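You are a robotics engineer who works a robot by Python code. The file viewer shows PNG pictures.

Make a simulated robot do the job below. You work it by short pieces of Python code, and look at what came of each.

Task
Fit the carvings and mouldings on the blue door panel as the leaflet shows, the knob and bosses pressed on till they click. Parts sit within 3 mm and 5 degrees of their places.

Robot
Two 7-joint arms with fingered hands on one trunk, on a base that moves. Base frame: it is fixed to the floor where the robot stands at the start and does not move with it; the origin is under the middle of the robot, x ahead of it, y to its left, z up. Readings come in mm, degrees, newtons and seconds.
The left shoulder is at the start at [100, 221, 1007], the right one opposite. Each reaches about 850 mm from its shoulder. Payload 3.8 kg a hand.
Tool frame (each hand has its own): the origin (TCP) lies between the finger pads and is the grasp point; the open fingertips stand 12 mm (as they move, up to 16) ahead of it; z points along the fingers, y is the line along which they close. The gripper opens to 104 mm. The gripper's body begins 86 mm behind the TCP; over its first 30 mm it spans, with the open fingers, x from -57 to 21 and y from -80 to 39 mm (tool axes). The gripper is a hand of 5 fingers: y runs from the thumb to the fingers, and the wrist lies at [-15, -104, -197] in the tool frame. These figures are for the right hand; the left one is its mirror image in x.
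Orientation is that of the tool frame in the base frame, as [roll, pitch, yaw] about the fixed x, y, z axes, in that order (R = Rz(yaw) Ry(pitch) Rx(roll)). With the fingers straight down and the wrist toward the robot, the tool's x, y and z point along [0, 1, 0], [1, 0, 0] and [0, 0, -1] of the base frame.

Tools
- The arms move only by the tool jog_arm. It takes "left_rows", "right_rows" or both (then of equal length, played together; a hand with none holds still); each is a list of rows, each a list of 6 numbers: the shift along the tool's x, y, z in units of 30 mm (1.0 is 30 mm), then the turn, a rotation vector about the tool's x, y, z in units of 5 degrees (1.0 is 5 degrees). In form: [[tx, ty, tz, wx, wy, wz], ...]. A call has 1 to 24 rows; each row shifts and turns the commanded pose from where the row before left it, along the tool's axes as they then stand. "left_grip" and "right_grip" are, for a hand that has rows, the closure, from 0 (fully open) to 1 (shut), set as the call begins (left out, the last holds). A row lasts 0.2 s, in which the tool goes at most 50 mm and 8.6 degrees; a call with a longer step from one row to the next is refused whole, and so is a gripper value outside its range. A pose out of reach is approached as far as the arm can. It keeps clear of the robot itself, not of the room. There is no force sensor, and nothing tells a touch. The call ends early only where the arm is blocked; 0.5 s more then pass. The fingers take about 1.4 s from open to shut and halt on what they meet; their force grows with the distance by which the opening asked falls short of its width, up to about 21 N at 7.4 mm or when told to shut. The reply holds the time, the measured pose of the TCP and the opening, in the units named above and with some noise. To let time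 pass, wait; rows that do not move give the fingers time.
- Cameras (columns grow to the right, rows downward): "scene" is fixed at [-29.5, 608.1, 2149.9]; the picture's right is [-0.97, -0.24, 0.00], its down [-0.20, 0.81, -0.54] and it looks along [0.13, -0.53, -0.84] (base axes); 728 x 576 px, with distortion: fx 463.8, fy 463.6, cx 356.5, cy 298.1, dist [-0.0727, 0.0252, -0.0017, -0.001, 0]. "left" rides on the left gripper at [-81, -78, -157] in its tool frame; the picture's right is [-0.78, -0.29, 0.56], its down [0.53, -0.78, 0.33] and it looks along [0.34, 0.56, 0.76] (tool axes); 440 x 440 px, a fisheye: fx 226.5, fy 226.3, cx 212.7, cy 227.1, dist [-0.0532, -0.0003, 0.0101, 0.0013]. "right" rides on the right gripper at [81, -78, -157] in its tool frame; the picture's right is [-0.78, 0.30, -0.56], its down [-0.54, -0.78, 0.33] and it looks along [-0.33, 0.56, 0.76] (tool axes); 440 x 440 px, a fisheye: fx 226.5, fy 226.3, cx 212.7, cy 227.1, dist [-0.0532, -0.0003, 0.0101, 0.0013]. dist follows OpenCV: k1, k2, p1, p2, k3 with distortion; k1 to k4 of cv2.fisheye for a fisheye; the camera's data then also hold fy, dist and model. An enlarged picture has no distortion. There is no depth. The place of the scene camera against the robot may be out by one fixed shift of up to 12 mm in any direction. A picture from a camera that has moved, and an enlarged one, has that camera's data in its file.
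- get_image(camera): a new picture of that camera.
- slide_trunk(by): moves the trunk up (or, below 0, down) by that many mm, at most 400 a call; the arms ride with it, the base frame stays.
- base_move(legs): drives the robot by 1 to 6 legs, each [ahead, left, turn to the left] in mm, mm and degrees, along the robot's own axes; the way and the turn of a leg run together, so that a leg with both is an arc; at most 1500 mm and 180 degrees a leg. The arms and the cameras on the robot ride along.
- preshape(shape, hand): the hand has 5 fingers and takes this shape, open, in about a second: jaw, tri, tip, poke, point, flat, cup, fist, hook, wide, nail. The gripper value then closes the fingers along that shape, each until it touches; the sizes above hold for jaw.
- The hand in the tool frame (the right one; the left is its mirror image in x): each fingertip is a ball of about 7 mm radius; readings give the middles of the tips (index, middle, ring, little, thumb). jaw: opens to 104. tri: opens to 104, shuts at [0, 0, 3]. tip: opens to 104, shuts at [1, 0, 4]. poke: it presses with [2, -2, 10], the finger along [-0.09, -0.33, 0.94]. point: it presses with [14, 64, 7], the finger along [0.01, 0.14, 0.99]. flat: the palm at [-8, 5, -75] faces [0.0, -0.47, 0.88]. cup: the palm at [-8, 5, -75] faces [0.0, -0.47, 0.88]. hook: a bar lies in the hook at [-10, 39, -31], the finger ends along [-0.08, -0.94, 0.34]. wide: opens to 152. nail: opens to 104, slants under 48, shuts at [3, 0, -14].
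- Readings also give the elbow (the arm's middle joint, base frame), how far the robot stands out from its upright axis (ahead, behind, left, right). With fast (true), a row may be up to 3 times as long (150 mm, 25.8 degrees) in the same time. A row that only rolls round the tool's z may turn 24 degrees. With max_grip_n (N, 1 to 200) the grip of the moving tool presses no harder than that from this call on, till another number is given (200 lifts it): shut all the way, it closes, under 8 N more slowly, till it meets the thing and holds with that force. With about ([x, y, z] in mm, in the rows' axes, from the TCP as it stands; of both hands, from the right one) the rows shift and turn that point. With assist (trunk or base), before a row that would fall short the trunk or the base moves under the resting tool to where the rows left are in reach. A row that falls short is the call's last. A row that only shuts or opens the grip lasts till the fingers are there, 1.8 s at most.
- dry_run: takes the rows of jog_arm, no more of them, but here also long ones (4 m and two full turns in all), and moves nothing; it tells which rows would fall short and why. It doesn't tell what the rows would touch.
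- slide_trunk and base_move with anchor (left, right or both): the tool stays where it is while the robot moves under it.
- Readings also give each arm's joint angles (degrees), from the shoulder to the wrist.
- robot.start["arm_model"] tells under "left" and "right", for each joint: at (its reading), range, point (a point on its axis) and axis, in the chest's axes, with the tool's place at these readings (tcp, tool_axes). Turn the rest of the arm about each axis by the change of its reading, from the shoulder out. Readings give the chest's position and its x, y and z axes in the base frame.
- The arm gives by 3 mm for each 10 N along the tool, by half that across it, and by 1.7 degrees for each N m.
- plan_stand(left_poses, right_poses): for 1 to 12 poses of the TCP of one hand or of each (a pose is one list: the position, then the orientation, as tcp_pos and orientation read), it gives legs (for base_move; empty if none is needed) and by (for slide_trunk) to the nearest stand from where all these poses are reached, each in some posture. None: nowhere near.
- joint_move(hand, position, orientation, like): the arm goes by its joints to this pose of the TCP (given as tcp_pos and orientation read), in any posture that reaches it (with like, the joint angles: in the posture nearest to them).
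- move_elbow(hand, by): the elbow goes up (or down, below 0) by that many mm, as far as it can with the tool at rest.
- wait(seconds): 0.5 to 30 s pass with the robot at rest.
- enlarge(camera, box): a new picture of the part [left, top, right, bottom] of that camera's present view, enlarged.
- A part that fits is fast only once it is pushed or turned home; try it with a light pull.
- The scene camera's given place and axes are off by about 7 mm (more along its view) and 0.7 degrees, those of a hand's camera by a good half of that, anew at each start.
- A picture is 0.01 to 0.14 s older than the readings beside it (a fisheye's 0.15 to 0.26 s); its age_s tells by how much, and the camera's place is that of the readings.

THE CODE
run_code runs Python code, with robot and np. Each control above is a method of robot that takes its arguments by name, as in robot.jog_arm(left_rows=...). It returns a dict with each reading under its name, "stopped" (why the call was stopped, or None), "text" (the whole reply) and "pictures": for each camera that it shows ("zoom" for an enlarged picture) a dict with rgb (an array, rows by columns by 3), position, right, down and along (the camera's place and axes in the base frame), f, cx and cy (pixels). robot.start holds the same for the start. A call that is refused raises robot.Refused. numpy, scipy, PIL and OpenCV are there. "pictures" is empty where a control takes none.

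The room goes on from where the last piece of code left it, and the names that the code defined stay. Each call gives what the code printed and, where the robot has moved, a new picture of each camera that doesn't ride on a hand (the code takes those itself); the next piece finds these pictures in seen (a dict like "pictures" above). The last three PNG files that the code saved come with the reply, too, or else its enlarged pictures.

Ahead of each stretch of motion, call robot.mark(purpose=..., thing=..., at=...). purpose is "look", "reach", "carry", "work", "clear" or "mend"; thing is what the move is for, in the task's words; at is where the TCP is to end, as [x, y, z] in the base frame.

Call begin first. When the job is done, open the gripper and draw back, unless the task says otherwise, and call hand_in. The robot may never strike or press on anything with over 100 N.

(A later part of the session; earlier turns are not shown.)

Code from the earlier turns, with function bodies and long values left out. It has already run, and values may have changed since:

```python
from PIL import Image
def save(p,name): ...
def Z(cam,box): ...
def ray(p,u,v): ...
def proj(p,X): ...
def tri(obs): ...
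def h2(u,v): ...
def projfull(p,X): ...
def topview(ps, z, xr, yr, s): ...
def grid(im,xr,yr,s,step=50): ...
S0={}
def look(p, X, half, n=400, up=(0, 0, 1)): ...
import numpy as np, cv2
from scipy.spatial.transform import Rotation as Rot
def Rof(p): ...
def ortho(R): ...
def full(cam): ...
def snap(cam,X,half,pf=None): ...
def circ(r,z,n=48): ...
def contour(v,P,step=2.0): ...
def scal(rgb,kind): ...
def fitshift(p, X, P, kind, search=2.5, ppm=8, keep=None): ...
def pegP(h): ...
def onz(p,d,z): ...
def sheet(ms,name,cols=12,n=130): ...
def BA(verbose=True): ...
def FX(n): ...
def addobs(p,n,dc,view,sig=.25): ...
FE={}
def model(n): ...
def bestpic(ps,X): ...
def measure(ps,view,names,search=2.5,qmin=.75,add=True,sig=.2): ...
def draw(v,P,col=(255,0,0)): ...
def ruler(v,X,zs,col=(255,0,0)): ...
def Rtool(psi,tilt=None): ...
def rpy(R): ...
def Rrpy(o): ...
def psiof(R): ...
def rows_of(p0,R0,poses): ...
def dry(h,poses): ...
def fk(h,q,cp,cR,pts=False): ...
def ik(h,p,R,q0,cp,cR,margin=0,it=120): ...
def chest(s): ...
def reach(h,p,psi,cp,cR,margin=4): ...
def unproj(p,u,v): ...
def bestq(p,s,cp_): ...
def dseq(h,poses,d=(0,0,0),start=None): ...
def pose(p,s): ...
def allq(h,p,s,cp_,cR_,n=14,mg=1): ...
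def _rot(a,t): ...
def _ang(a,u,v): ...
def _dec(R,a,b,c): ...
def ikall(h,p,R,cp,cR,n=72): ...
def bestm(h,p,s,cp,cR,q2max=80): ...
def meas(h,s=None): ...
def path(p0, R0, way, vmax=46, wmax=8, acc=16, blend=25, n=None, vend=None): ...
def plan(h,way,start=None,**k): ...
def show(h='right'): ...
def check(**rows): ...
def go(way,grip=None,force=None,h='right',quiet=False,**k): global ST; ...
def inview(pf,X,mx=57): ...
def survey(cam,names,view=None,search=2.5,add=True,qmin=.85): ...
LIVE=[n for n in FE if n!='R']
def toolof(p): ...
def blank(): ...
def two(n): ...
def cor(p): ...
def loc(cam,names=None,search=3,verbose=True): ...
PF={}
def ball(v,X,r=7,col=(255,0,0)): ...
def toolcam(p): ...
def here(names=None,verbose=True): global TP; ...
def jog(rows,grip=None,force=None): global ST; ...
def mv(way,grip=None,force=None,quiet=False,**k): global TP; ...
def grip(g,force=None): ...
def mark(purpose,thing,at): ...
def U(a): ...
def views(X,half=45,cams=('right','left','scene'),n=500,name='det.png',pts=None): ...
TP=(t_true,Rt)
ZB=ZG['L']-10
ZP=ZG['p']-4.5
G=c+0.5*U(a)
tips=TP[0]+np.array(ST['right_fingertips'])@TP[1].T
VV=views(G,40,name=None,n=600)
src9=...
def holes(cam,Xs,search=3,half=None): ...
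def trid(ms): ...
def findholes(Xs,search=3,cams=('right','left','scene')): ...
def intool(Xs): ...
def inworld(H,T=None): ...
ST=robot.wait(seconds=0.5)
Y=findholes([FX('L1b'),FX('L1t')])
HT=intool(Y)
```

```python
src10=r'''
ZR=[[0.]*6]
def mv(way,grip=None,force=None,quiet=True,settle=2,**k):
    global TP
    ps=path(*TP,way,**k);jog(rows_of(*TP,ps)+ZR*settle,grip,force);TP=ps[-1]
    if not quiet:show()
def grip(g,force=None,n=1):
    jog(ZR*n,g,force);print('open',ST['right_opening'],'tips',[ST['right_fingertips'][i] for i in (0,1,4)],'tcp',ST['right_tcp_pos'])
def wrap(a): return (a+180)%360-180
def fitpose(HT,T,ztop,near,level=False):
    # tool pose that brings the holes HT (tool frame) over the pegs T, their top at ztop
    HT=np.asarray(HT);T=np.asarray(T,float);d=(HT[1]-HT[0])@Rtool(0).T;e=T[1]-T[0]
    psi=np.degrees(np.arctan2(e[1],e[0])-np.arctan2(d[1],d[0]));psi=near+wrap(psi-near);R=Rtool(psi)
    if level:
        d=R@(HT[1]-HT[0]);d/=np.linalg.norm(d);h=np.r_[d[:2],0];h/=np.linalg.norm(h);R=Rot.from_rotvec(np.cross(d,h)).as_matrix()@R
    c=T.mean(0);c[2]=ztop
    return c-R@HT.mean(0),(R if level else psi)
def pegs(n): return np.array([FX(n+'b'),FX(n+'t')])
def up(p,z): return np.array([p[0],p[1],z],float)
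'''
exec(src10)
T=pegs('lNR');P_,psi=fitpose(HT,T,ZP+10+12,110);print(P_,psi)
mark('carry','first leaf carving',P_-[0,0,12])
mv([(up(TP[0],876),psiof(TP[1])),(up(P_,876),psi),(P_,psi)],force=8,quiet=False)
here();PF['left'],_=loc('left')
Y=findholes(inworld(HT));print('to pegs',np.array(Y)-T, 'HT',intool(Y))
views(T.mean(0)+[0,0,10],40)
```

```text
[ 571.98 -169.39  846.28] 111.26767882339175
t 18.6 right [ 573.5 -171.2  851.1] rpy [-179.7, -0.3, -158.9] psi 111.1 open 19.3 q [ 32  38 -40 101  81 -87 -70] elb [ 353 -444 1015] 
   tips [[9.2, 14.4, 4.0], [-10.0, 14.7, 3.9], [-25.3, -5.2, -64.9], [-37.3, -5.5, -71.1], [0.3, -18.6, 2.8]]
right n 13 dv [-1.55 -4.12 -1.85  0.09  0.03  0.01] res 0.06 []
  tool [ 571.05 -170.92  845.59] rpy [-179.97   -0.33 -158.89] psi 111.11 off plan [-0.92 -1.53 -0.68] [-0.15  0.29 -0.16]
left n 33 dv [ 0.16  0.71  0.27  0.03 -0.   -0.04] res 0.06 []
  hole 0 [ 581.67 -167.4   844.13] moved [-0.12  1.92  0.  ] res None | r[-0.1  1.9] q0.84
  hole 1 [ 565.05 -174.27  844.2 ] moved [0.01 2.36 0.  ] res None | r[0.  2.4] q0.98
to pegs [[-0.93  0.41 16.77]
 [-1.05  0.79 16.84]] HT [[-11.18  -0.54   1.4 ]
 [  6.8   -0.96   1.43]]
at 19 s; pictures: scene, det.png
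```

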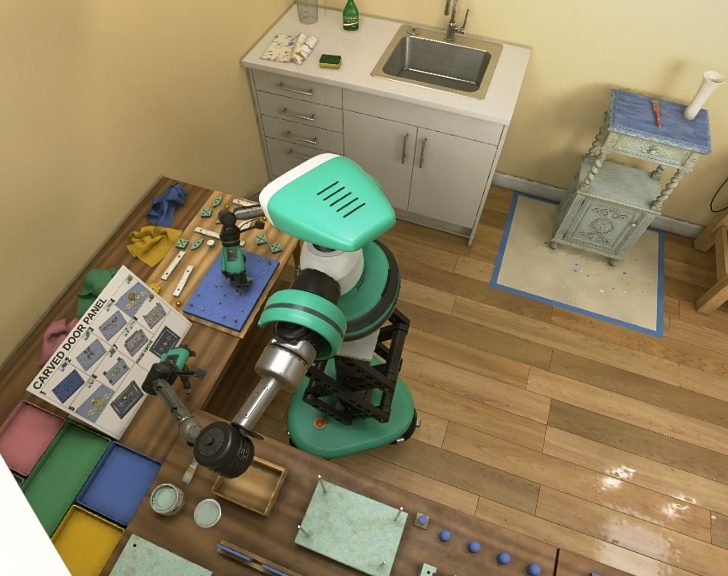

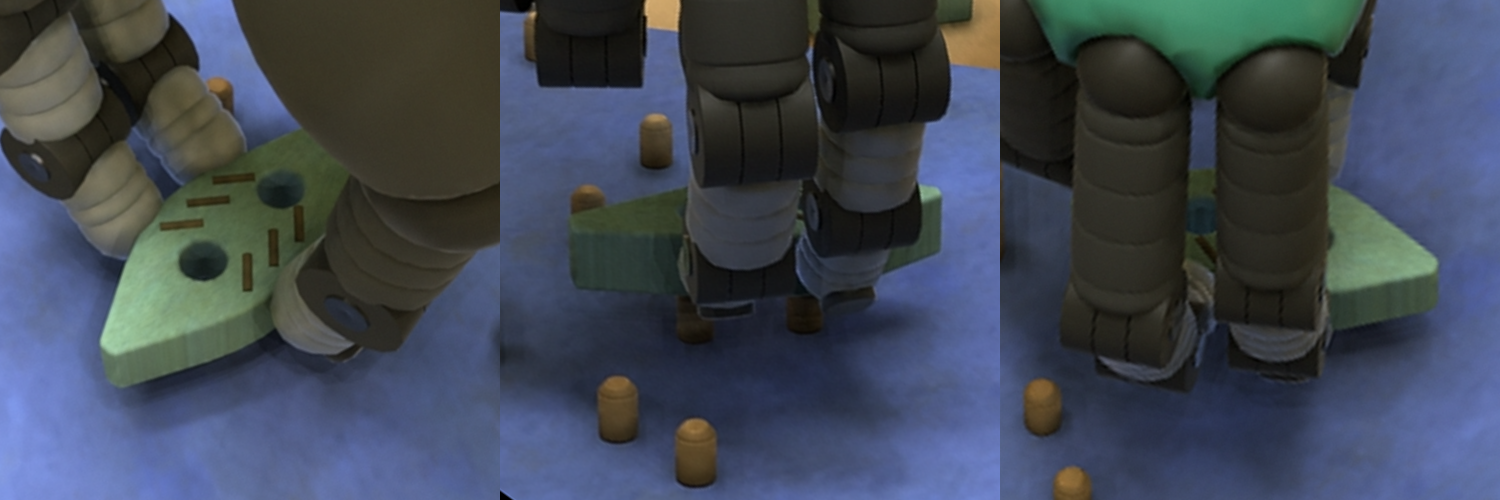

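```python
def partview(cam,c,a,hx,hy,s=10):
    p=snap(cam,c,max(hx,hy)*1.3);x=np.arange(-hx,hx,1/s);y=np.arange(hy,-hy,-1/s)
    G=c+x[None,:,None]*U(a)+y[:,None,None]*U(a+90);uv=proj(p,G).astype(np.float32)
    return cv2.remap(p['rgb'],uv[...,0],uv[...,1],cv2.INTER_CUBIC)
def partview0(ps,c,a,hx,hy,s=10):
    p=bestpic([cor(q) for q in ps],c);x=np.arange(-hx,hx,1/s);y=np.arange(hy,-hy,-1/s)
    G=c+x[None,:,None]*U(a)+y[:,None,None]*U(a+90);uv=proj(p,G).astype(np.float32)
    im=cv2.remap(p['rgb'],uv[...,0],uv[...,1],cv2.INTER_CUBIC)
    for xx in range(-int(hx)//5*5,int(hx),5):
        for yy in range(-int(hy)//5*5,int(hy),5):
            cv2.circle(im,(int((xx+hx)*s),int((hy-yy)*s)),2 if xx==0 or yy==0 else 1,(255,0,0),-1)
    return im
a_=partview0(S0['scene'],*two('L4')[:2],35,24,8);b_=partview0(S0['scene'],*two('SA')[:2],55,24,8)
c_=partview0(S0['scene'],FX('M1b'),two('M1')[1],35,24,8);d_=partview0(S0['scene'],FX('B3'),0,25,24,8);e_=partview0(S0['scene'],FX('M3b'),two('M3')[1],30,24,8)
Image.fromarray(np.vstack([np.hstack([a_,b_]),np.hstack([c_,d_,e_])])).save('det.png')
```

```text
at 19 s; pictures: det.png
```

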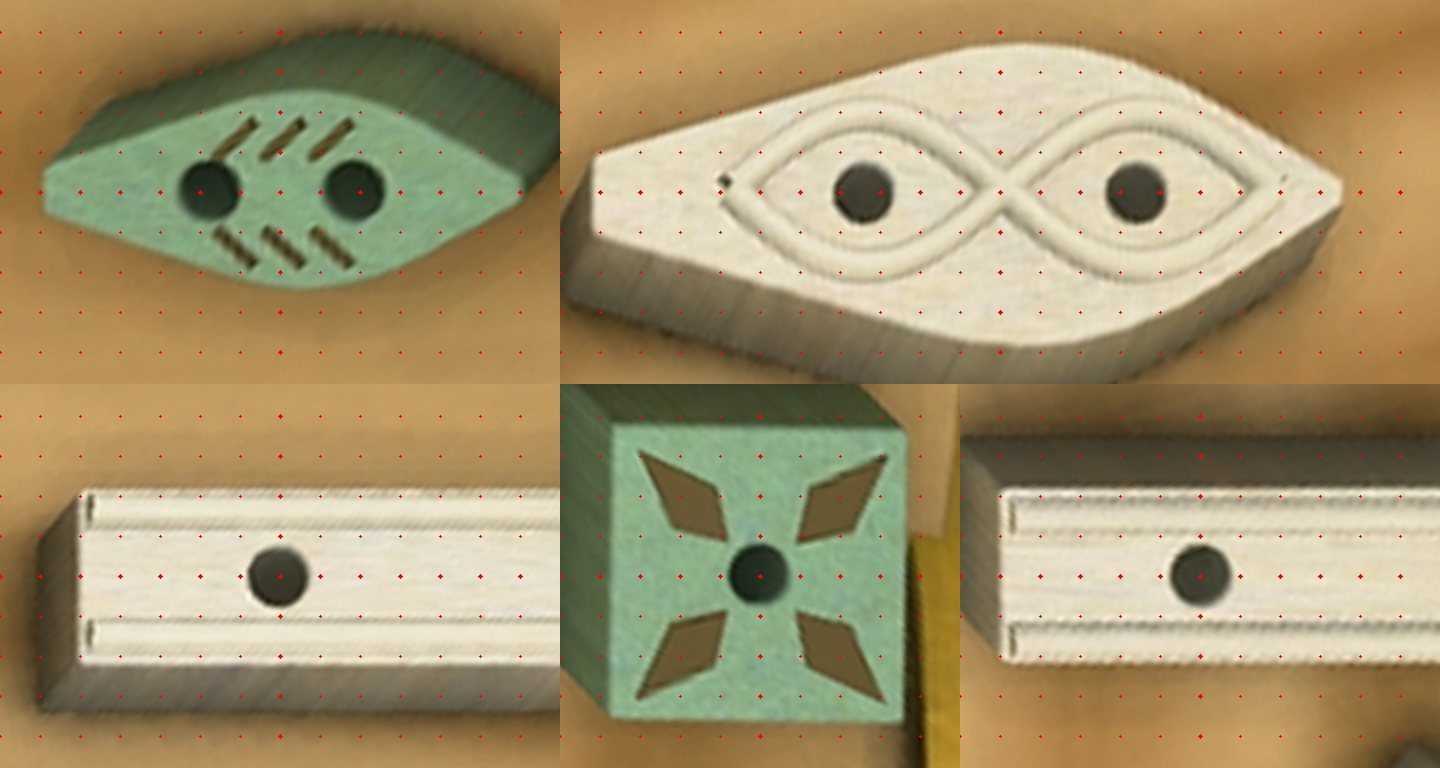

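```python
src11=r'''
def _sym(l): return np.array(l+[(x,-y) for x,y in l[::-1]],float)
OUT={'L':_sym([(-29.7,2.6),(-20,6),(-10,9.7),(-5,11.3),(0,12.3),(3,12.5),(7,12.1),(10,11.3),(15,9.3),(20,6.9),(25,4.2),(30.1,1.4)]),
'S':_sym([(-51,4.7),(-40,7.9),(-30,10.8),(-20,13.9),(-10,17),(-5,18.1),(0,18.7),(3,18.8),(10,18.2),(15,16.8),(20,14.6),(30,9.2),(42.8,1.5)]),
'Ms':_sym([(-65.5,11),(65.5,11)]),'Ml':_sym([(-105.6,11),(105.6,11)]),'B':_sym([(-18.25,18.25),(18.25,18.25)])}
THK={'L':10,'S':10,'Ms':10,'Ml':10,'B':14};HX={'L':[-9,9],'S':[-17,17],'Ms':[-40.5,40.5],'Ml':[-80.65,80.65],'B':[0]}
def dens(o,step=1.6):
    o=np.vstack([o,o[:1]]);return np.vstack([np.linspace(a,b,max(1,int(np.linalg.norm(b-a)/step)),endpoint=False) for a,b in zip(o[:-1],o[1:])])
def frame2(Y,upv=(0,0,1)):
    x=Y[1]-Y[0];x=x/np.linalg.norm(x);y=np.cross(upv,x);y/=np.linalg.norm(y);return (Y[0]+Y[1])/2,np.stack([x,y,np.cross(x,y)],1)
def wire(kind,c,R):
    o=dens(OUT[kind]);top=np.c_[o,np.zeros(len(o))];bot=top-[0,0,THK[kind]]
    return c+np.vstack([top]+[circ(3.75,0,14)+[x,0,0] for x in HX[kind]])@R.T,c+bot@R.T
def overlay(X,half,sets,cams=('right','left','scene'),n=560):
    vs=views(X,half,cams,n,None)
    for v in vs:
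        for P,col in sets:
            for q in proj(v,P):
                u,w=int(round(q[0]-.5)),int(round(q[1]-.5))
                if 0<=u<n-1 and 0<=w<n-1:v['rgb'][w:w+2,u:u+2]=col
    Image.fromarray(np.hstack([v['rgb'] for v in vs])).save('det.png');return vs
def showpart(kind,c,R,half=None,X=None,**k):
    t,b=wire(kind,c,R);return overlay(c-[0,0,5] if X is None else X,half or {'L':36,'S':56,'Ms':72,'Ml':112,'B':34}[kind],[(t,(255,0,0)),(b,(255,255,0))],**k)
'''
exec(src11)
VV=showpart('L',*frame2(Y))
```

```text
at 19 s; pictures: det.png
```

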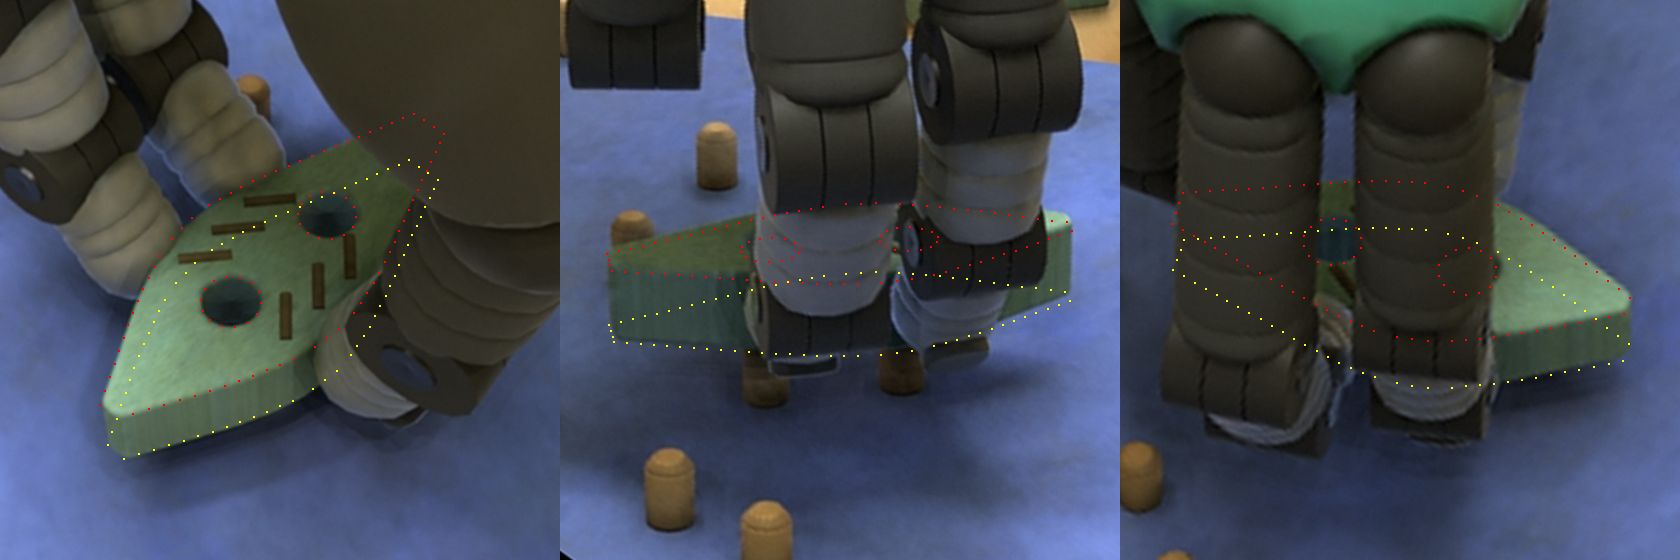

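```python
HT=intool(Y)
P_,psi=fitpose(HT,T,ZP+10+0.6,110);print(P_,psi)
mv([(up(P_,TP[0][2]-1.5),psi),(P_,psi)],vmax=5,wmax=2,acc=3,blend=.5,quiet=False)
here()
Y=findholes(inworld(HT));print('to pegs',np.array(Y)-T)
VV=showpart('L',*frame2(Y))
```

```text
[ 572.04 -171.58  834.87] 112.38234664440114
t 19.9 right [ 574.7 -169.7  840.1] rpy [-179.8, -0.3, -157.8] psi 112.2 open 19.3 q [ 32  37 -40  99  81 -87 -73] elb [ 357 -443 1015] 
   tips [[9.2, 14.4, 4.0], [-10.0, 14.7, 3.9], [-25.3, -5.2, -64.9], [-37.3, -5.5, -71.1], [0.3, -18.6, 2.8]]
right n 11 dv [-2.42 -3.79 -0.47  0.08 -0.02  0.07] res 0.05 []
  tool [ 572.59 -170.18  835.35] rpy [-180.     -0.43 -157.62] psi 112.38 off plan [0.56 1.4  0.47] [-0.17  0.39 -0.01]
  hole 0 [ 583.32 -166.45  833.87] moved [ 0.19 -0.03  0.  ] res None | r[ 0.2 -0. ] q0.92
  hole 1 [ 566.63 -173.71  833.97] moved [-0.03 -0.05  0.  ] res None | r[-0. -0.] q1.00
to pegs [[0.72 1.36 6.51]
 [0.53 1.35 6.61]]
at 20 s; pictures: scene, det.png
```

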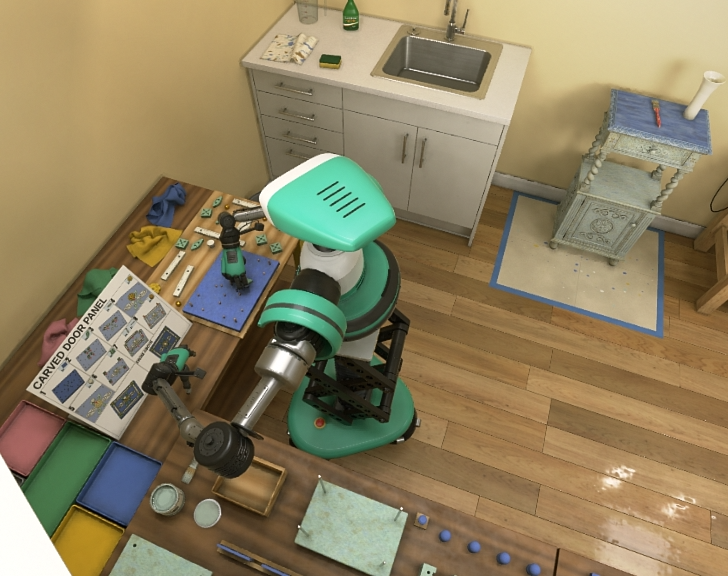

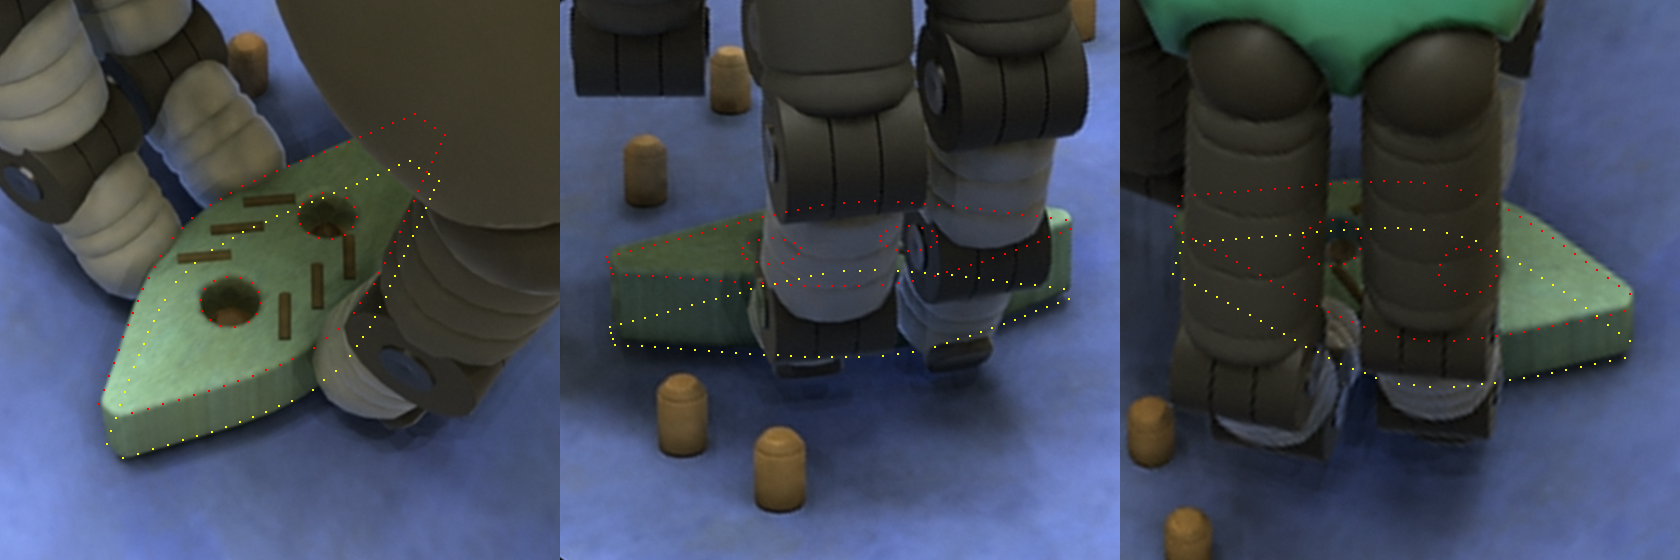

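```python
for n in ('lNRb','lNRt'):LIVE.remove(n)
def drift(cam):
    ms=survey(cam,LIVE,add=False)
    for kind in ('peg','hole'):
        D=np.array([(onz(m['p'],m['d'],FX(n)[2])-FX(n))[:2] for n,m in ms if FE[n]['kind']==kind and n[0] not in 'KC'])
        if len(D):print(cam,kind,len(D),np.median(D,0),D.std(0))
for c in ('scene','left','right'):drift(c)
blank()
```

```text
scene peg 12 [-0.01  0.06] [0.03 0.1 ]
scene hole 14 [-0.   -0.11] [0.04 0.07]
left peg 14 [-0.13  0.  ] [0.08 0.09]
left hole 16 [-0.18  0.05] [0.17 0.24]
right peg 10 [ 0.02 -0.04] [0.09 0.07]
right hole 2 [-0.17 -0.03] [0.01 0.01]
at 20 s; pictures: x.png
```

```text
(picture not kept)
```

```python
TC=(P_+[0.92,1.53,0.68],Rot.from_rotvec(np.radians([.15,-.29,.16])).as_matrix()@Rtool(psi))
src12=r'''
def mv(way,grip=None,force=None,quiet=True,settle=2,pre=0,**k):
    global TC,TP
    ps=path(*TC,way,**k);jog(ZR*pre+rows_of(*TC,ps)+ZR*settle,grip,force);TC=ps[-1];TP=TC
    if not quiet:show()
def here(names=None,verbose=True):
    global TP,ERR
    PF['right'],ms=loc('right',names,verbose=verbose);TP=toolcam(PF['right'])
    ERR=(TP[0]-TC[0],np.degrees(Rot.from_matrix(TP[1]@TC[1].T).as_rotvec()));LOG.append((ST['t'],TC[0].copy(),psiof(TC[1]),*ERR,np.array(ST['right_tcp_pos'])-TP[0]))
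    if verbose:print('  tool',TP[0],'psi %.2f'%psiof(TP[1]),'err',*ERR,'reading-map',LOG[-1][-1])
    return ms
def gof(w): return float(np.clip((102.2-w)/101.5,0,1))
def curpsi(): return psiof(TC[1])
'''
exec(src12);LOG=[]
c,a,_=two('L4');G=c+1.5*U(a);G[2]=ZB+11.4
mark('clear','first leaf carving',up(TC[0],876))
grip(gof(36),n=2)
mark('reach','second leaf carving',G)
mv([(up(TC[0],878),curpsi()),(up(G,872),a-90),(G+[0,0,1.0],a-90)],grip=gof(40),vend=6,quiet=False)
here()
Y=findholes(T+[0,0,5.5],cams=('left','scene'));print('placed leaf vs pegs',np.array(Y)-T)
a_=views(T.mean(0),45,('left','scene'),450,None);b_=views(G,40,('right',),450,None)
Image.fromarray(np.hstack([v['rgb'] for v in a_+b_])).save('det.png')
```

```text
open 35.5 tips [[8.5, 25.3, 3.8], [-9.2, 25.0, 4.2], [-1.3, -26.9, 3.0]] tcp [574.8, -169.6, 840.3]
t 26.4 right [ 835.2 -515.6  822.1] rpy [-179.6, 0.6, 80.3] psi -9.7 open 39.2 q [ 48  35 -23  47  40 -50   1] elb [ 409 -442 1061] 
   tips [[9.0, 26.7, 3.8], [-7.7, 26.7, 4.2], [-24.8, -7.2, -54.8], [-36.6, -7.6, -61.8], [-1.2, -27.7, 3.1]]
right n 6 dv [ 0.25  1.09  0.12 -0.05  0.06 -0.01] res 0.07 []
  tool [ 832.88 -516.89  817.39] psi -9.67 err [ 0.07 -2.39 -0.52] [-0.44  0.2   0.25] reading-map [2.32 1.29 4.71]
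  hole 0 [ 582.71 -166.98  833.61] moved [0.11 0.83 0.75] res [0.07 0.14] | l[ 0.6 -0.8] q0.84 s[0.3 0.4] q0.99
  hole 1 [ 566.22 -174.19  833.69] moved [0.11 0.87 0.83] res [0.06 0.13] | l[ 0.5 -0.9] q1.00 s[0.4 0.4] q1.00
placed leaf vs pegs [[0.11 0.83 6.25]
 [0.11 0.87 6.33]]
at 26 s; pictures: scene, det.png
```

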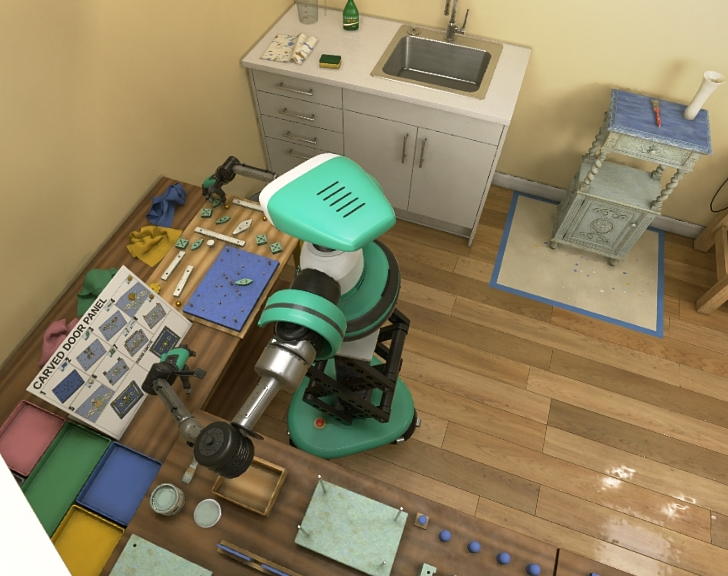

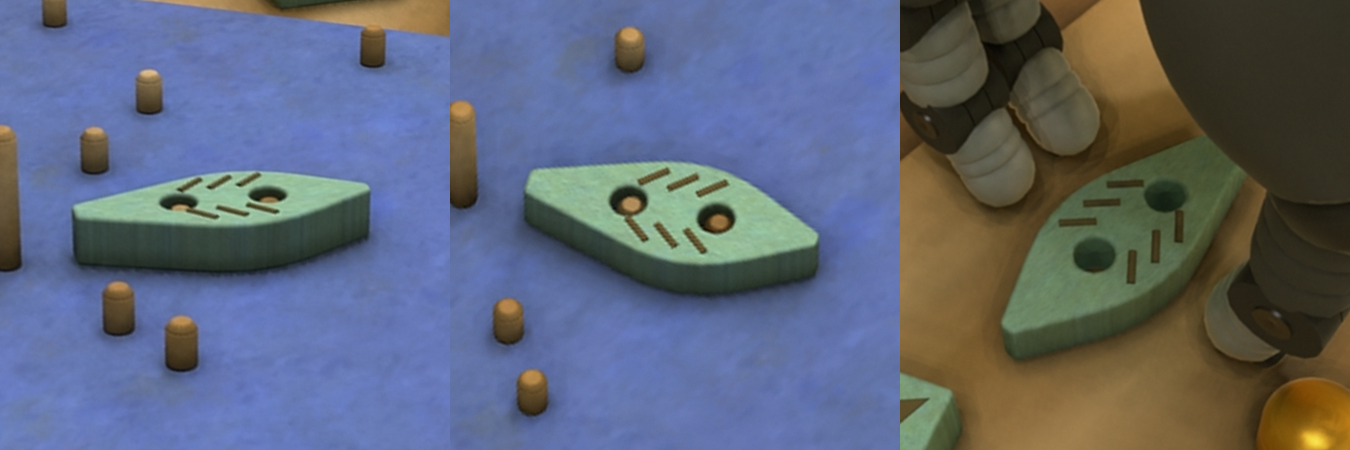

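```python
ZP=ZB+18
def placed(n,X,g):
    FE[n]=dict(xy=np.array(X[:2]),g=g,kind='hole')
def take(G,psi,force=10,n=6,tol=.7):
    # last small correction while the fingers close
    global TC
    d=G-TP[0];dp=wrap(psi-psiof(TP[1]))
    if np.linalg.norm(d[:2])<1.2:d[:2]=0
    if abs(d[2])<.4:d[2]=0
    if abs(dp)<1:dp=0
    new=(TC[0]+d,Rot.from_euler('z',dp,degrees=True).as_matrix()@TC[1])
    jog(rows_of(*TC,[new])+ZR*n,1.0,force);TC=new
    print('corr',d,dp,'open',ST['right_opening'],'tips',[ST['right_fingertips'][i] for i in (0,1,4)])
G[2]=ZB+11.1
take(G,a-90)
for n in ('L4b','L4t'):LIVE.remove(n)
here()
Y=findholes(pegs('L4'),cams=('right','scene'));HT=intool(Y);print(HT)
VV=showpart('L',*frame2(Y),cams=('right','scene'),n=400)
```

```text
corr [-0.07  2.39 -0.78] 0 open 19.0 tips [[8.8, 16.2, 4.0], [-9.2, 16.1, 3.7], [-0.1, -18.2, 2.7]]
right n 5 dv [ 0.06  0.16  0.47  0.02  0.02 -0.05] res 0.06 []
  tool [ 832.96 -514.57  816.9 ] psi -9.67 err [ 0.21 -2.45 -0.22] [-0.36  0.18  0.26] reading-map [ 1.84 -0.53  5.1 ]
  hole 0 [ 830.19 -523.9   816.99] moved [-0.82  0.96  1.48] res [0.02 0.08] | r[-0.3 -0. ] q0.82 s[ 0.2 -0.2] q0.61
  hole 1 [ 833.5  -506.87  815.47] moved [-0.61  0.23 -0.03] res [0.06 0.24] | r[-0.7  0.2] q1.00 s[-0.5  0.4] q1.00
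[[-9.67 -1.17 -0.02]
 [ 7.69 -0.76  1.38]]
at 28 s; pictures: scene, det.png
```

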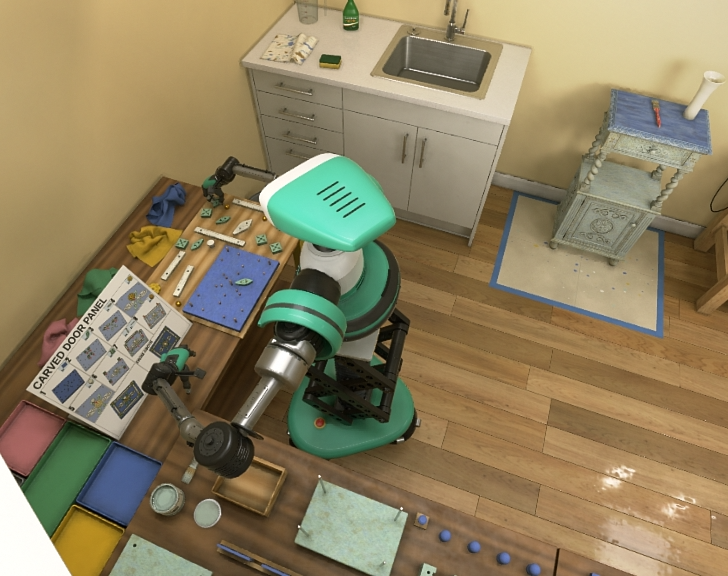

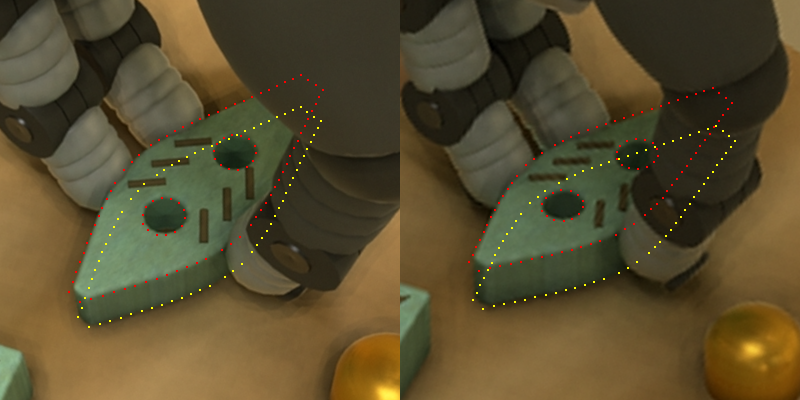

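```python
src13=r'''
def findholes(Xs,search=3,cams=('right','left','scene'),sz=.4,verbose=True):
    R={c:holes(c,Xs,search) for c in cams};out=[]
    for i,X in enumerate(Xs):
        ms=[R[c][i] for c in cams if R[c][i]]
        good=[m for m in ms if m['q']>.78] or ms
        s=' '.join('%s%s q%.2f'%(m['p']['cam'][0],np.round((onz(m['p'],m['d'],X[2])-X)[:2],1),m['q']) for m in ms)
        Y=None
        if good:
            M=np.diag([0,0,1/sz**2]);b=M@X
            for m in good:
                Q=np.eye(3)-np.outer(m['d'],m['d']);w=1/{'right':.1,'left':.15,'scene':.2}[m['p']['cam']]**2;M=M+w*Q;b=b+w*Q@m['p']['position']
            Y=np.linalg.solve(M,b)
        if verbose:print('  hole',i,'moved',None if Y is None else Y-X,'|',s)
        out.append(Y)
    return out
def carry(P,psi,zs=878,**k):
    mv([(up(TC[0],zs),curpsi()),(up(P,zs),psi),(P,psi)],vend=5,**k)
def hover(kind,T):
    global Y,HT
    here();PF['left'],_=loc('left',verbose=False)
    Y=findholes(inworld(HT))
    if all(y is not None for y in Y):
        HT=intool(Y);print('to pegs',(np.array(Y)-T)[:,:2].ravel(),'top',np.array(Y)[:,2]-ZP,'HT',HT.ravel())
        return showpart(kind,*frame2(Y),n=450)
    return showpart(kind,*frame2(inworld(HT)),n=450)
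'''
exec(src13)
Y=findholes(pegs('L4'),cams=('right',));HT=intool(Y);print(HT)
T=pegs('lNL');P_,psi=fitpose(HT,T,ZP+10+12,50);print(P_,psi)
for n in ('lNLb','lNLt'):LIVE.remove(n)
mark('carry','second leaf carving',P_-[0,0,12])
carry(P_,psi,quiet=False)
VV=hover('L',T)
```

```text
hole 0 moved [-0.27 -0.04  0.  ] | r[-0.3 -0. ] q0.82
  hole 1 moved [-0.67  0.2   0.  ] | r[-0.7  0.2] q1.00
[[-10.56  -0.45   1.46]
 [  7.65  -0.82   1.34]]
[ 578.36 -126.21  846.91] 52.56964379554407
t 32.0 right [ 578.4 -126.2  851.4] rpy [-179.5, -0.2, 142.5] psi 52.5 open 18.5 q [ 21  40 -41 121  43 -66  -2] elb [ 313 -459  999] 
   tips [[8.8, 16.2, 4.0], [-9.2, 15.1, 3.3], [-24.6, -5.3, -66.4], [-37.6, -5.4, -71.1], [-0.1, -18.2, 2.7]]
right n 14 dv [-1.43 -1.83 -1.81  0.05  0.02 -0.02] res 0.05 []
  tool [ 577.74 -125.83  846.78] psi 52.59 err [-0.62  0.38 -0.12] [0.   0.57 0.02] reading-map [ 0.66 -0.37  4.62]
  hole 0 moved [ 0.25 -0.08 -0.16] | r[ 0.3 -0.1] q0.79 s[-0.4  0.4] q0.99
  hole 1 moved [0.07 0.05 0.22] | r[ 0.3 -0. ] q0.97 l[ 0.3 -0.9] q1.00 s[-0.3  0.7] q1.00
to pegs [-0.29  0.24 -0.65  0.49] top [21.57 22.22] HT [-10.8   -0.36   1.62   7.63  -0.73   1.12]
at 32 s; pictures: scene, det.png
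```

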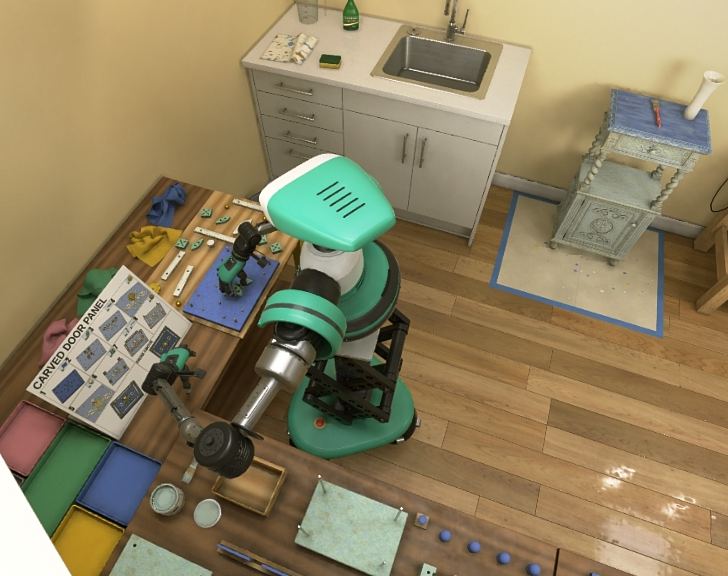

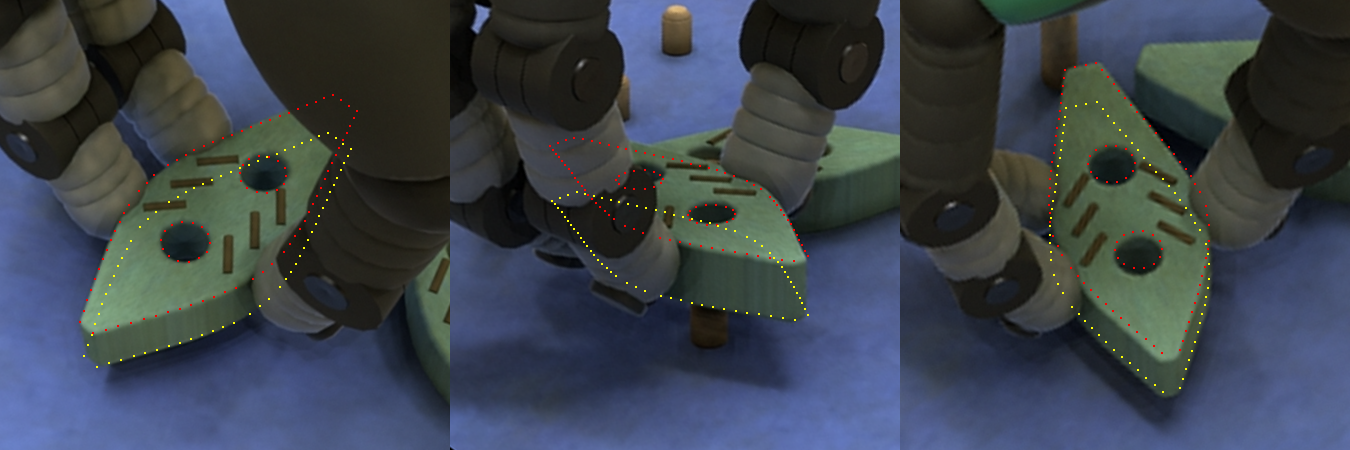

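```python
src14=r'''
def ang(d): return np.degrees(np.arctan2(d[1],d[0]))
def lower(c,target,dpsi=0,first=1.5,vmax=5,gain=1,**k):
    # c: measured reference point of the part, target: where it is to end
    Rz=Rot.from_euler('z',dpsi,degrees=True).as_matrix();d=np.array(target,float)-c;d[:2]*=gain
    off=TP[0]-c;P=TC[0]+d+Rz@off-off;R=Rz@TC[1];print('corr',d,'%.2f'%dpsi)
    mv([(up(P,TC[0][2]-first),R),(P,R)],vmax=vmax,wmax=2,acc=3,blend=.5,**k)
def seat(kind,T,gap=.4,**k):
    global Y
    Y=np.array(Y);lower(Y.mean(0),up(T.mean(0),ZP+10+gap),wrap(ang(T[1]-T[0])-ang(Y[1]-Y[0])),**k)
    here();Y=findholes(inworld(HT));Y=np.array([y if y is not None else x for y,x in zip(Y,inworld(HT))])
    print('to pegs',(Y-T)[:,:2].ravel(),'top',Y[:,2]-ZP,ST['right_opening'])
    return showpart(kind,*frame2(Y),n=400)
'''
exec(src14)
VV=seat('L',T)
```

```text
corr [  0.47  -0.37 -11.5 ] -0.02
right n 13 dv [-2.07 -1.23 -1.29  0.06 -0.03  0.05] res 0.03 []
  tool [ 578.42 -125.97  835.25] psi 52.60 err [-0.4   0.6  -0.16] [0.05 0.56 0.05] reading-map [1.68 0.27 4.85]
  hole 0 moved [-0.25 -0.15  0.48] | r[ 0.2 -0.1] q0.80 s[-0.2 -0.5] q0.96
  hole 1 moved [-0.17 -0.05  0.26] | r[-0. -0.] q1.00 l[ 0.  -0.8] q0.99 s[-0.1  0.1] q1.00
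to pegs [ 0.14 -0.06 -0.14  0.3 ] top [10.52 10.96] 18.7
at 33 s; pictures: scene, det.png
```

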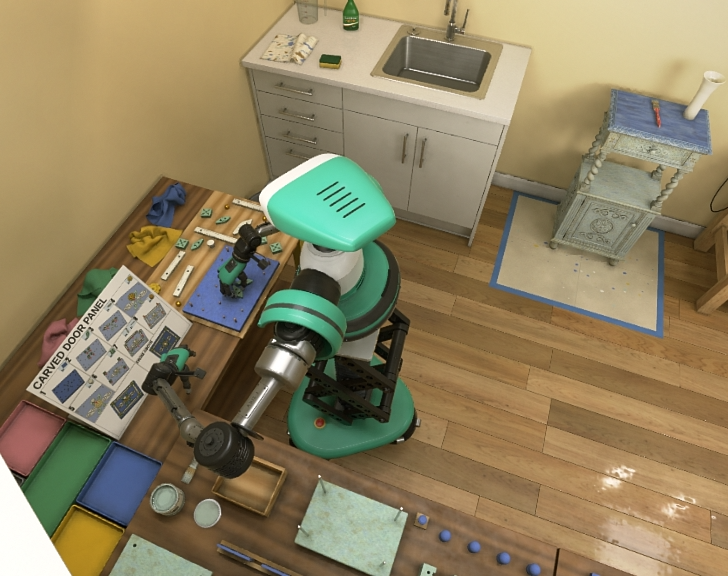

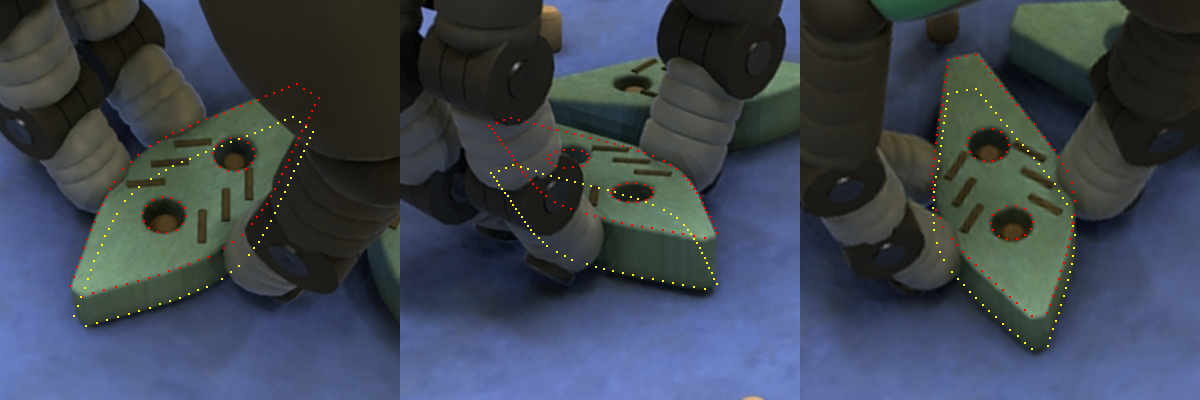

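```python
def release(thing,w,n=2):
    mark('clear',thing,up(TC[0],878));grip(gof(w),n=n)
def reach(thing,G,psi,w,zs=878,ff=(0,0,0),**k):
    mark('reach',thing,G)
    mv([(up(TC[0],zs),curpsi()),(up(G-ff,zs-4),psi),(G-ff+[0,0,.6],psi)],grip=None if w is None else gof(w),vend=6,quiet=False,**k)
    here()
def verify(kind,T,name):
    Yp=findholes(up2(T,ZP+10),cams=('left','scene'),sz=2,verbose=False)
    print(name,'vs pegs',[None if y is None else (y-up(t,ZP+10)).round(1).tolist() for y,t in zip(Yp,T)])
def up2(T,z): return np.array([up(t,z) for t in T])
release('second leaf carving',31)
c,a,_=two('L3');G=c+1.5*U(a);G[2]=ZB+11.1
reach('third leaf carving',G,a+90,None if False else 38,ff=np.array([0,-1.8,0]))
verify('L',T,'NL')
a_=views(FX('C'),75,('left',),450,None);b_=views(G,40,('right',),450,None)
Image.fromarray(np.hstack([v['rgb'] for v in a_+b_])).save('det.png')
```

```text
open 30.2 tips [[9.1, 22.0, 3.9], [-8.7, 21.9, 4.3], [0.0, -23.1, 3.1]] tcp [580.1, -125.5, 840.2]
t 39.3 right [ 774.4 -431.4  821.3] rpy [-179.8, 0.3, 45.2] psi -44.8 open 36.6 q [ 32  30 -21  79   4 -77  59] elb [ 363 -422 1002] 
   tips [[8.7, 26.3, 4.0], [-8.4, 25.4, 3.4], [-25.2, -6.6, -55.2], [-36.2, -7.9, -61.9], [-0.4, -26.7, 2.8]]
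right n 11 dv [ 2.45  0.37  1.2  -0.    0.18 -0.1 ] res 0.07 []
  tool [ 772.02 -432.19  816.66] psi -44.81 err [ 1.4  -1.14 -0.54] [-0.17  0.22  0.31] reading-map [2.38 0.79 4.64]
NL vs pegs [[-0.4, 0.6, 0.3], [-0.4, 1.0, 0.4]]
at 39 s; pictures: scene, det.png
```

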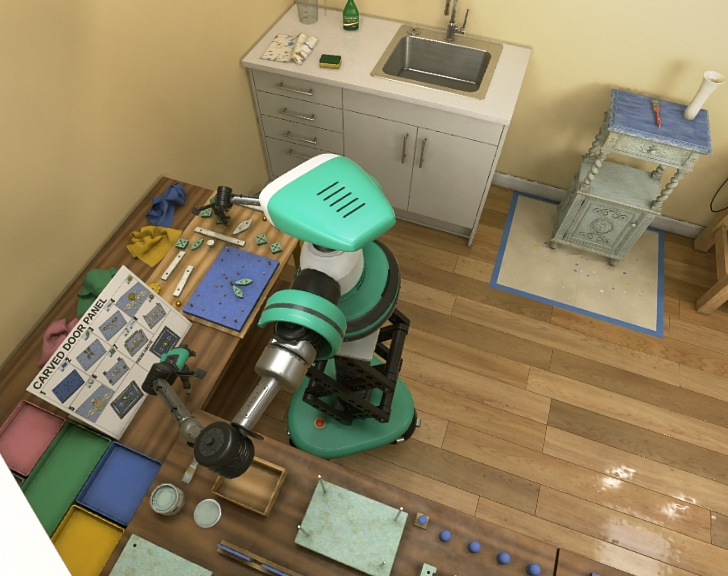

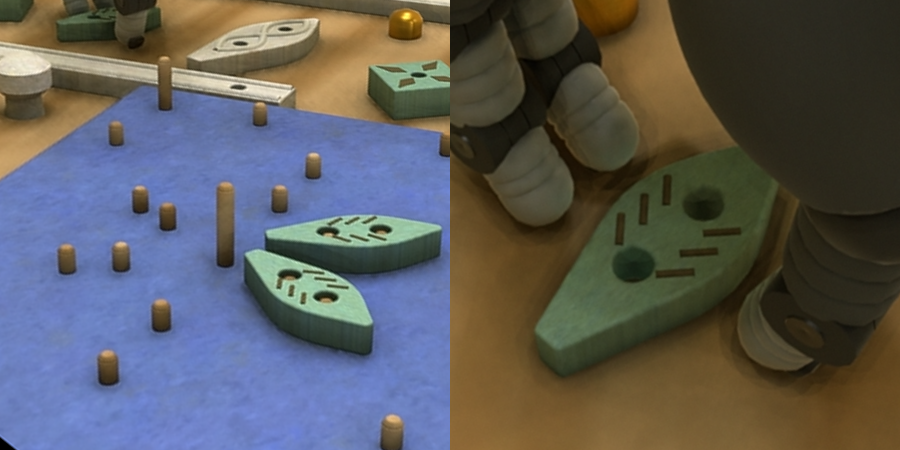

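```python
def pick2(n,G,psi,force=10,search=3.5,nn=5):
    global Y,HT
    take(G,psi,force,nn)
    for k in 'bt':
        if n+k in LIVE:LIVE.remove(n+k)
    here(verbose=False)
    Y=findholes(pegs(n),cams=('right',),search=search)
    if any(y is None for y in Y): print('holes not found');return False
    HT=intool(Y);print('HT',HT.ravel(),'len %.2f'%np.linalg.norm(HT[1]-HT[0]));return True
def bring(thing,kind,tn,near,zs=878,ff=(0,0,0)):
    global T,P_,psi
    T=pegs(tn) if isinstance(tn,str) else np.array([FX(n) for n in tn])
    for n in ((tn+'b',tn+'t') if isinstance(tn,str) else tn):
        if n in LIVE:LIVE.remove(n)
    P_,psi=fitpose(HT,T,ZP+10+12,near);print(P_,psi)
    mark('carry',thing,P_-[0,0,12]);carry(P_-ff,psi,zs,quiet=False)
    return hover(kind,T)
if pick2('L3',G,a+90) and 17<ST['right_opening']<25:
    VV=bring('third leaf carving','L','lFR',50,ff=np.array([-.3,.3,0]))
else: views(G,40)
```

```text
corr [-1.4  -0.66  0.  ] 0 open 17.9 tips [[8.9, 16.4, 3.8], [-8.5, 15.6, 4.0], [-0.4, -18.3, 2.9]]
  hole 0 moved [-0.31  0.19 -0.  ] | r[-0.3  0.2] q1.00
  hole 1 moved [-0.3  -0.11 -0.  ] | r[-0.3 -0.1] q0.73
HT [10.99 -0.15  1.05 -7.26 -0.03  1.14] len 18.26
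[ 651.8  -180.71  846.6 ] 53.43185293985505
t 45.1 right [ 654.2 -180.5  850.9] rpy [-179.7, -0.3, 143.4] psi 53.4 open 17.2 q [ 27  39 -35 106  56 -65 -17] elb [ 332 -459 1012] 
   tips [[8.9, 16.4, 3.8], [-9.0, 16.1, 4.0], [-25.5, -4.5, -64.8], [-37.2, -4.8, -71.2], [-0.4, -18.3, 2.9]]
right n 18 dv [-1.89 -0.49 -1.87 -0.11 -0.   -0.05] res 0.09 []
  tool [ 652.21 -181.04  846.37] psi 53.47 err [ 0.11 -0.03 -0.22] [0.   0.49 0.03] reading-map [1.99 0.54 4.53]
  hole 0 moved [-0.44  0.05 -0.06] | r[-0.5 -0. ] q1.00 l[-0.4 -0.3] q1.00 s[-0.7  0.8] q1.00
  hole 1 moved [-0.87 -0.19  0.03] | r[-0.8 -0.3] q0.91 l[-0.6 -0.8] q0.85 s[-1.2  0.6] q1.00
to pegs [-0.13 -0.22 -0.38 -0.59] top [21.83 21.71] HT [11.38 -0.37  1.12 -6.68 -0.7   1.12]
at 45 s; pictures: scene, det.png
```

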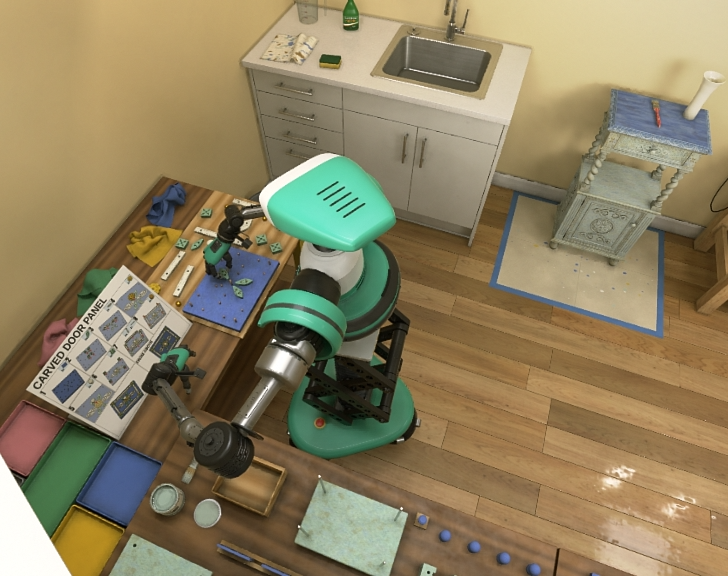

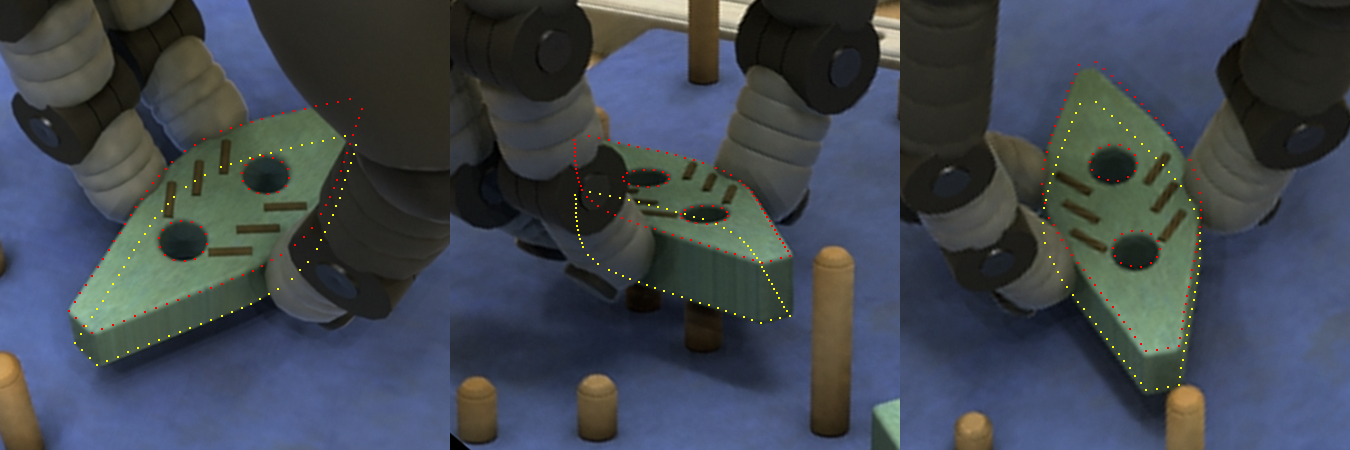

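```python
VV=seat('L',T)
Image.open('det.png').save('det0.png')
if (Y[:,2]-ZP).max()<11.5:
    release('third leaf carving',29.5)
    c,a,_=two('L2');G=c+3*U(a)-2*U(a-90);G[2]=ZB+11.1
    reach('fourth leaf carving',G+[0,0,14],a-90,None,ff=np.array([.8,-.8,0]));print(G,FX('B3'))
    verify('L',T,'FR')
    views(G,45,n=450)
```

```text
corr [  0.26   0.41 -11.37] 1.39
right n 15 dv [-2.3  -0.5  -1.39 -0.02  0.03  0.03] res 0.07 []
  tool [ 652.37 -180.13  834.64] psi 54.71 err [-0.01  0.42 -0.59] [ 0.04  0.52 -0.11] reading-map [ 1.93 -1.07  4.86]
  hole 0 moved [-0.1  -0.12  0.08] | r[-0.1 -0.1] q1.00 l[ 0.  -0.4] q0.86 s[-0.  -0.2] q1.00
  hole 1 moved [-0.12 -0.07  0.14] | r[-0. -0.] q0.98 l[ 0.1 -0.5] q0.63 s[ 0.  -0.2] q1.00
to pegs [-0.22  0.37 -0.24  0.36] top [10.19 10.11] 17.2
open 27.6 tips [[8.6, 22.8, 5.5], [-8.9, 22.1, 4.5], [-0.2, -23.0, 2.0]] tcp [654.3, -181.4, 839.6]
t 51.6 right [ 817.3 -293.3  834.8] rpy [-179.6, 0.3, 68.3] psi -21.7 open 27.6 q [ 40  21 -31  74   8 -72  46] elb [ 407 -375 1010] 
   tips [[8.6, 22.8, 5.5], [-8.9, 22.1, 4.5], [-24.5, -8.0, -55.8], [-36.0, -8.4, -61.8], [-0.2, -23.0, 2.0]]
right n 11 dv [-0.09 -0.36  0.87 -0.01  0.07 -0.01] res 0.09 []
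  tool [ 816.03 -292.06  829.07] psi -21.70 err [-0.01 -0.86 -2.13] [-0.19  0.35  0.07] reading-map [ 1.27 -1.24  5.73]
[ 816.84 -292.    816.6 ] [ 872.98 -283.4   819.53]
FR vs pegs [[-0.3, 0.2, 0.2], [-0.2, 0.6, 0.1]]
at 52 s; pictures: scene, det0.png, det.png
```

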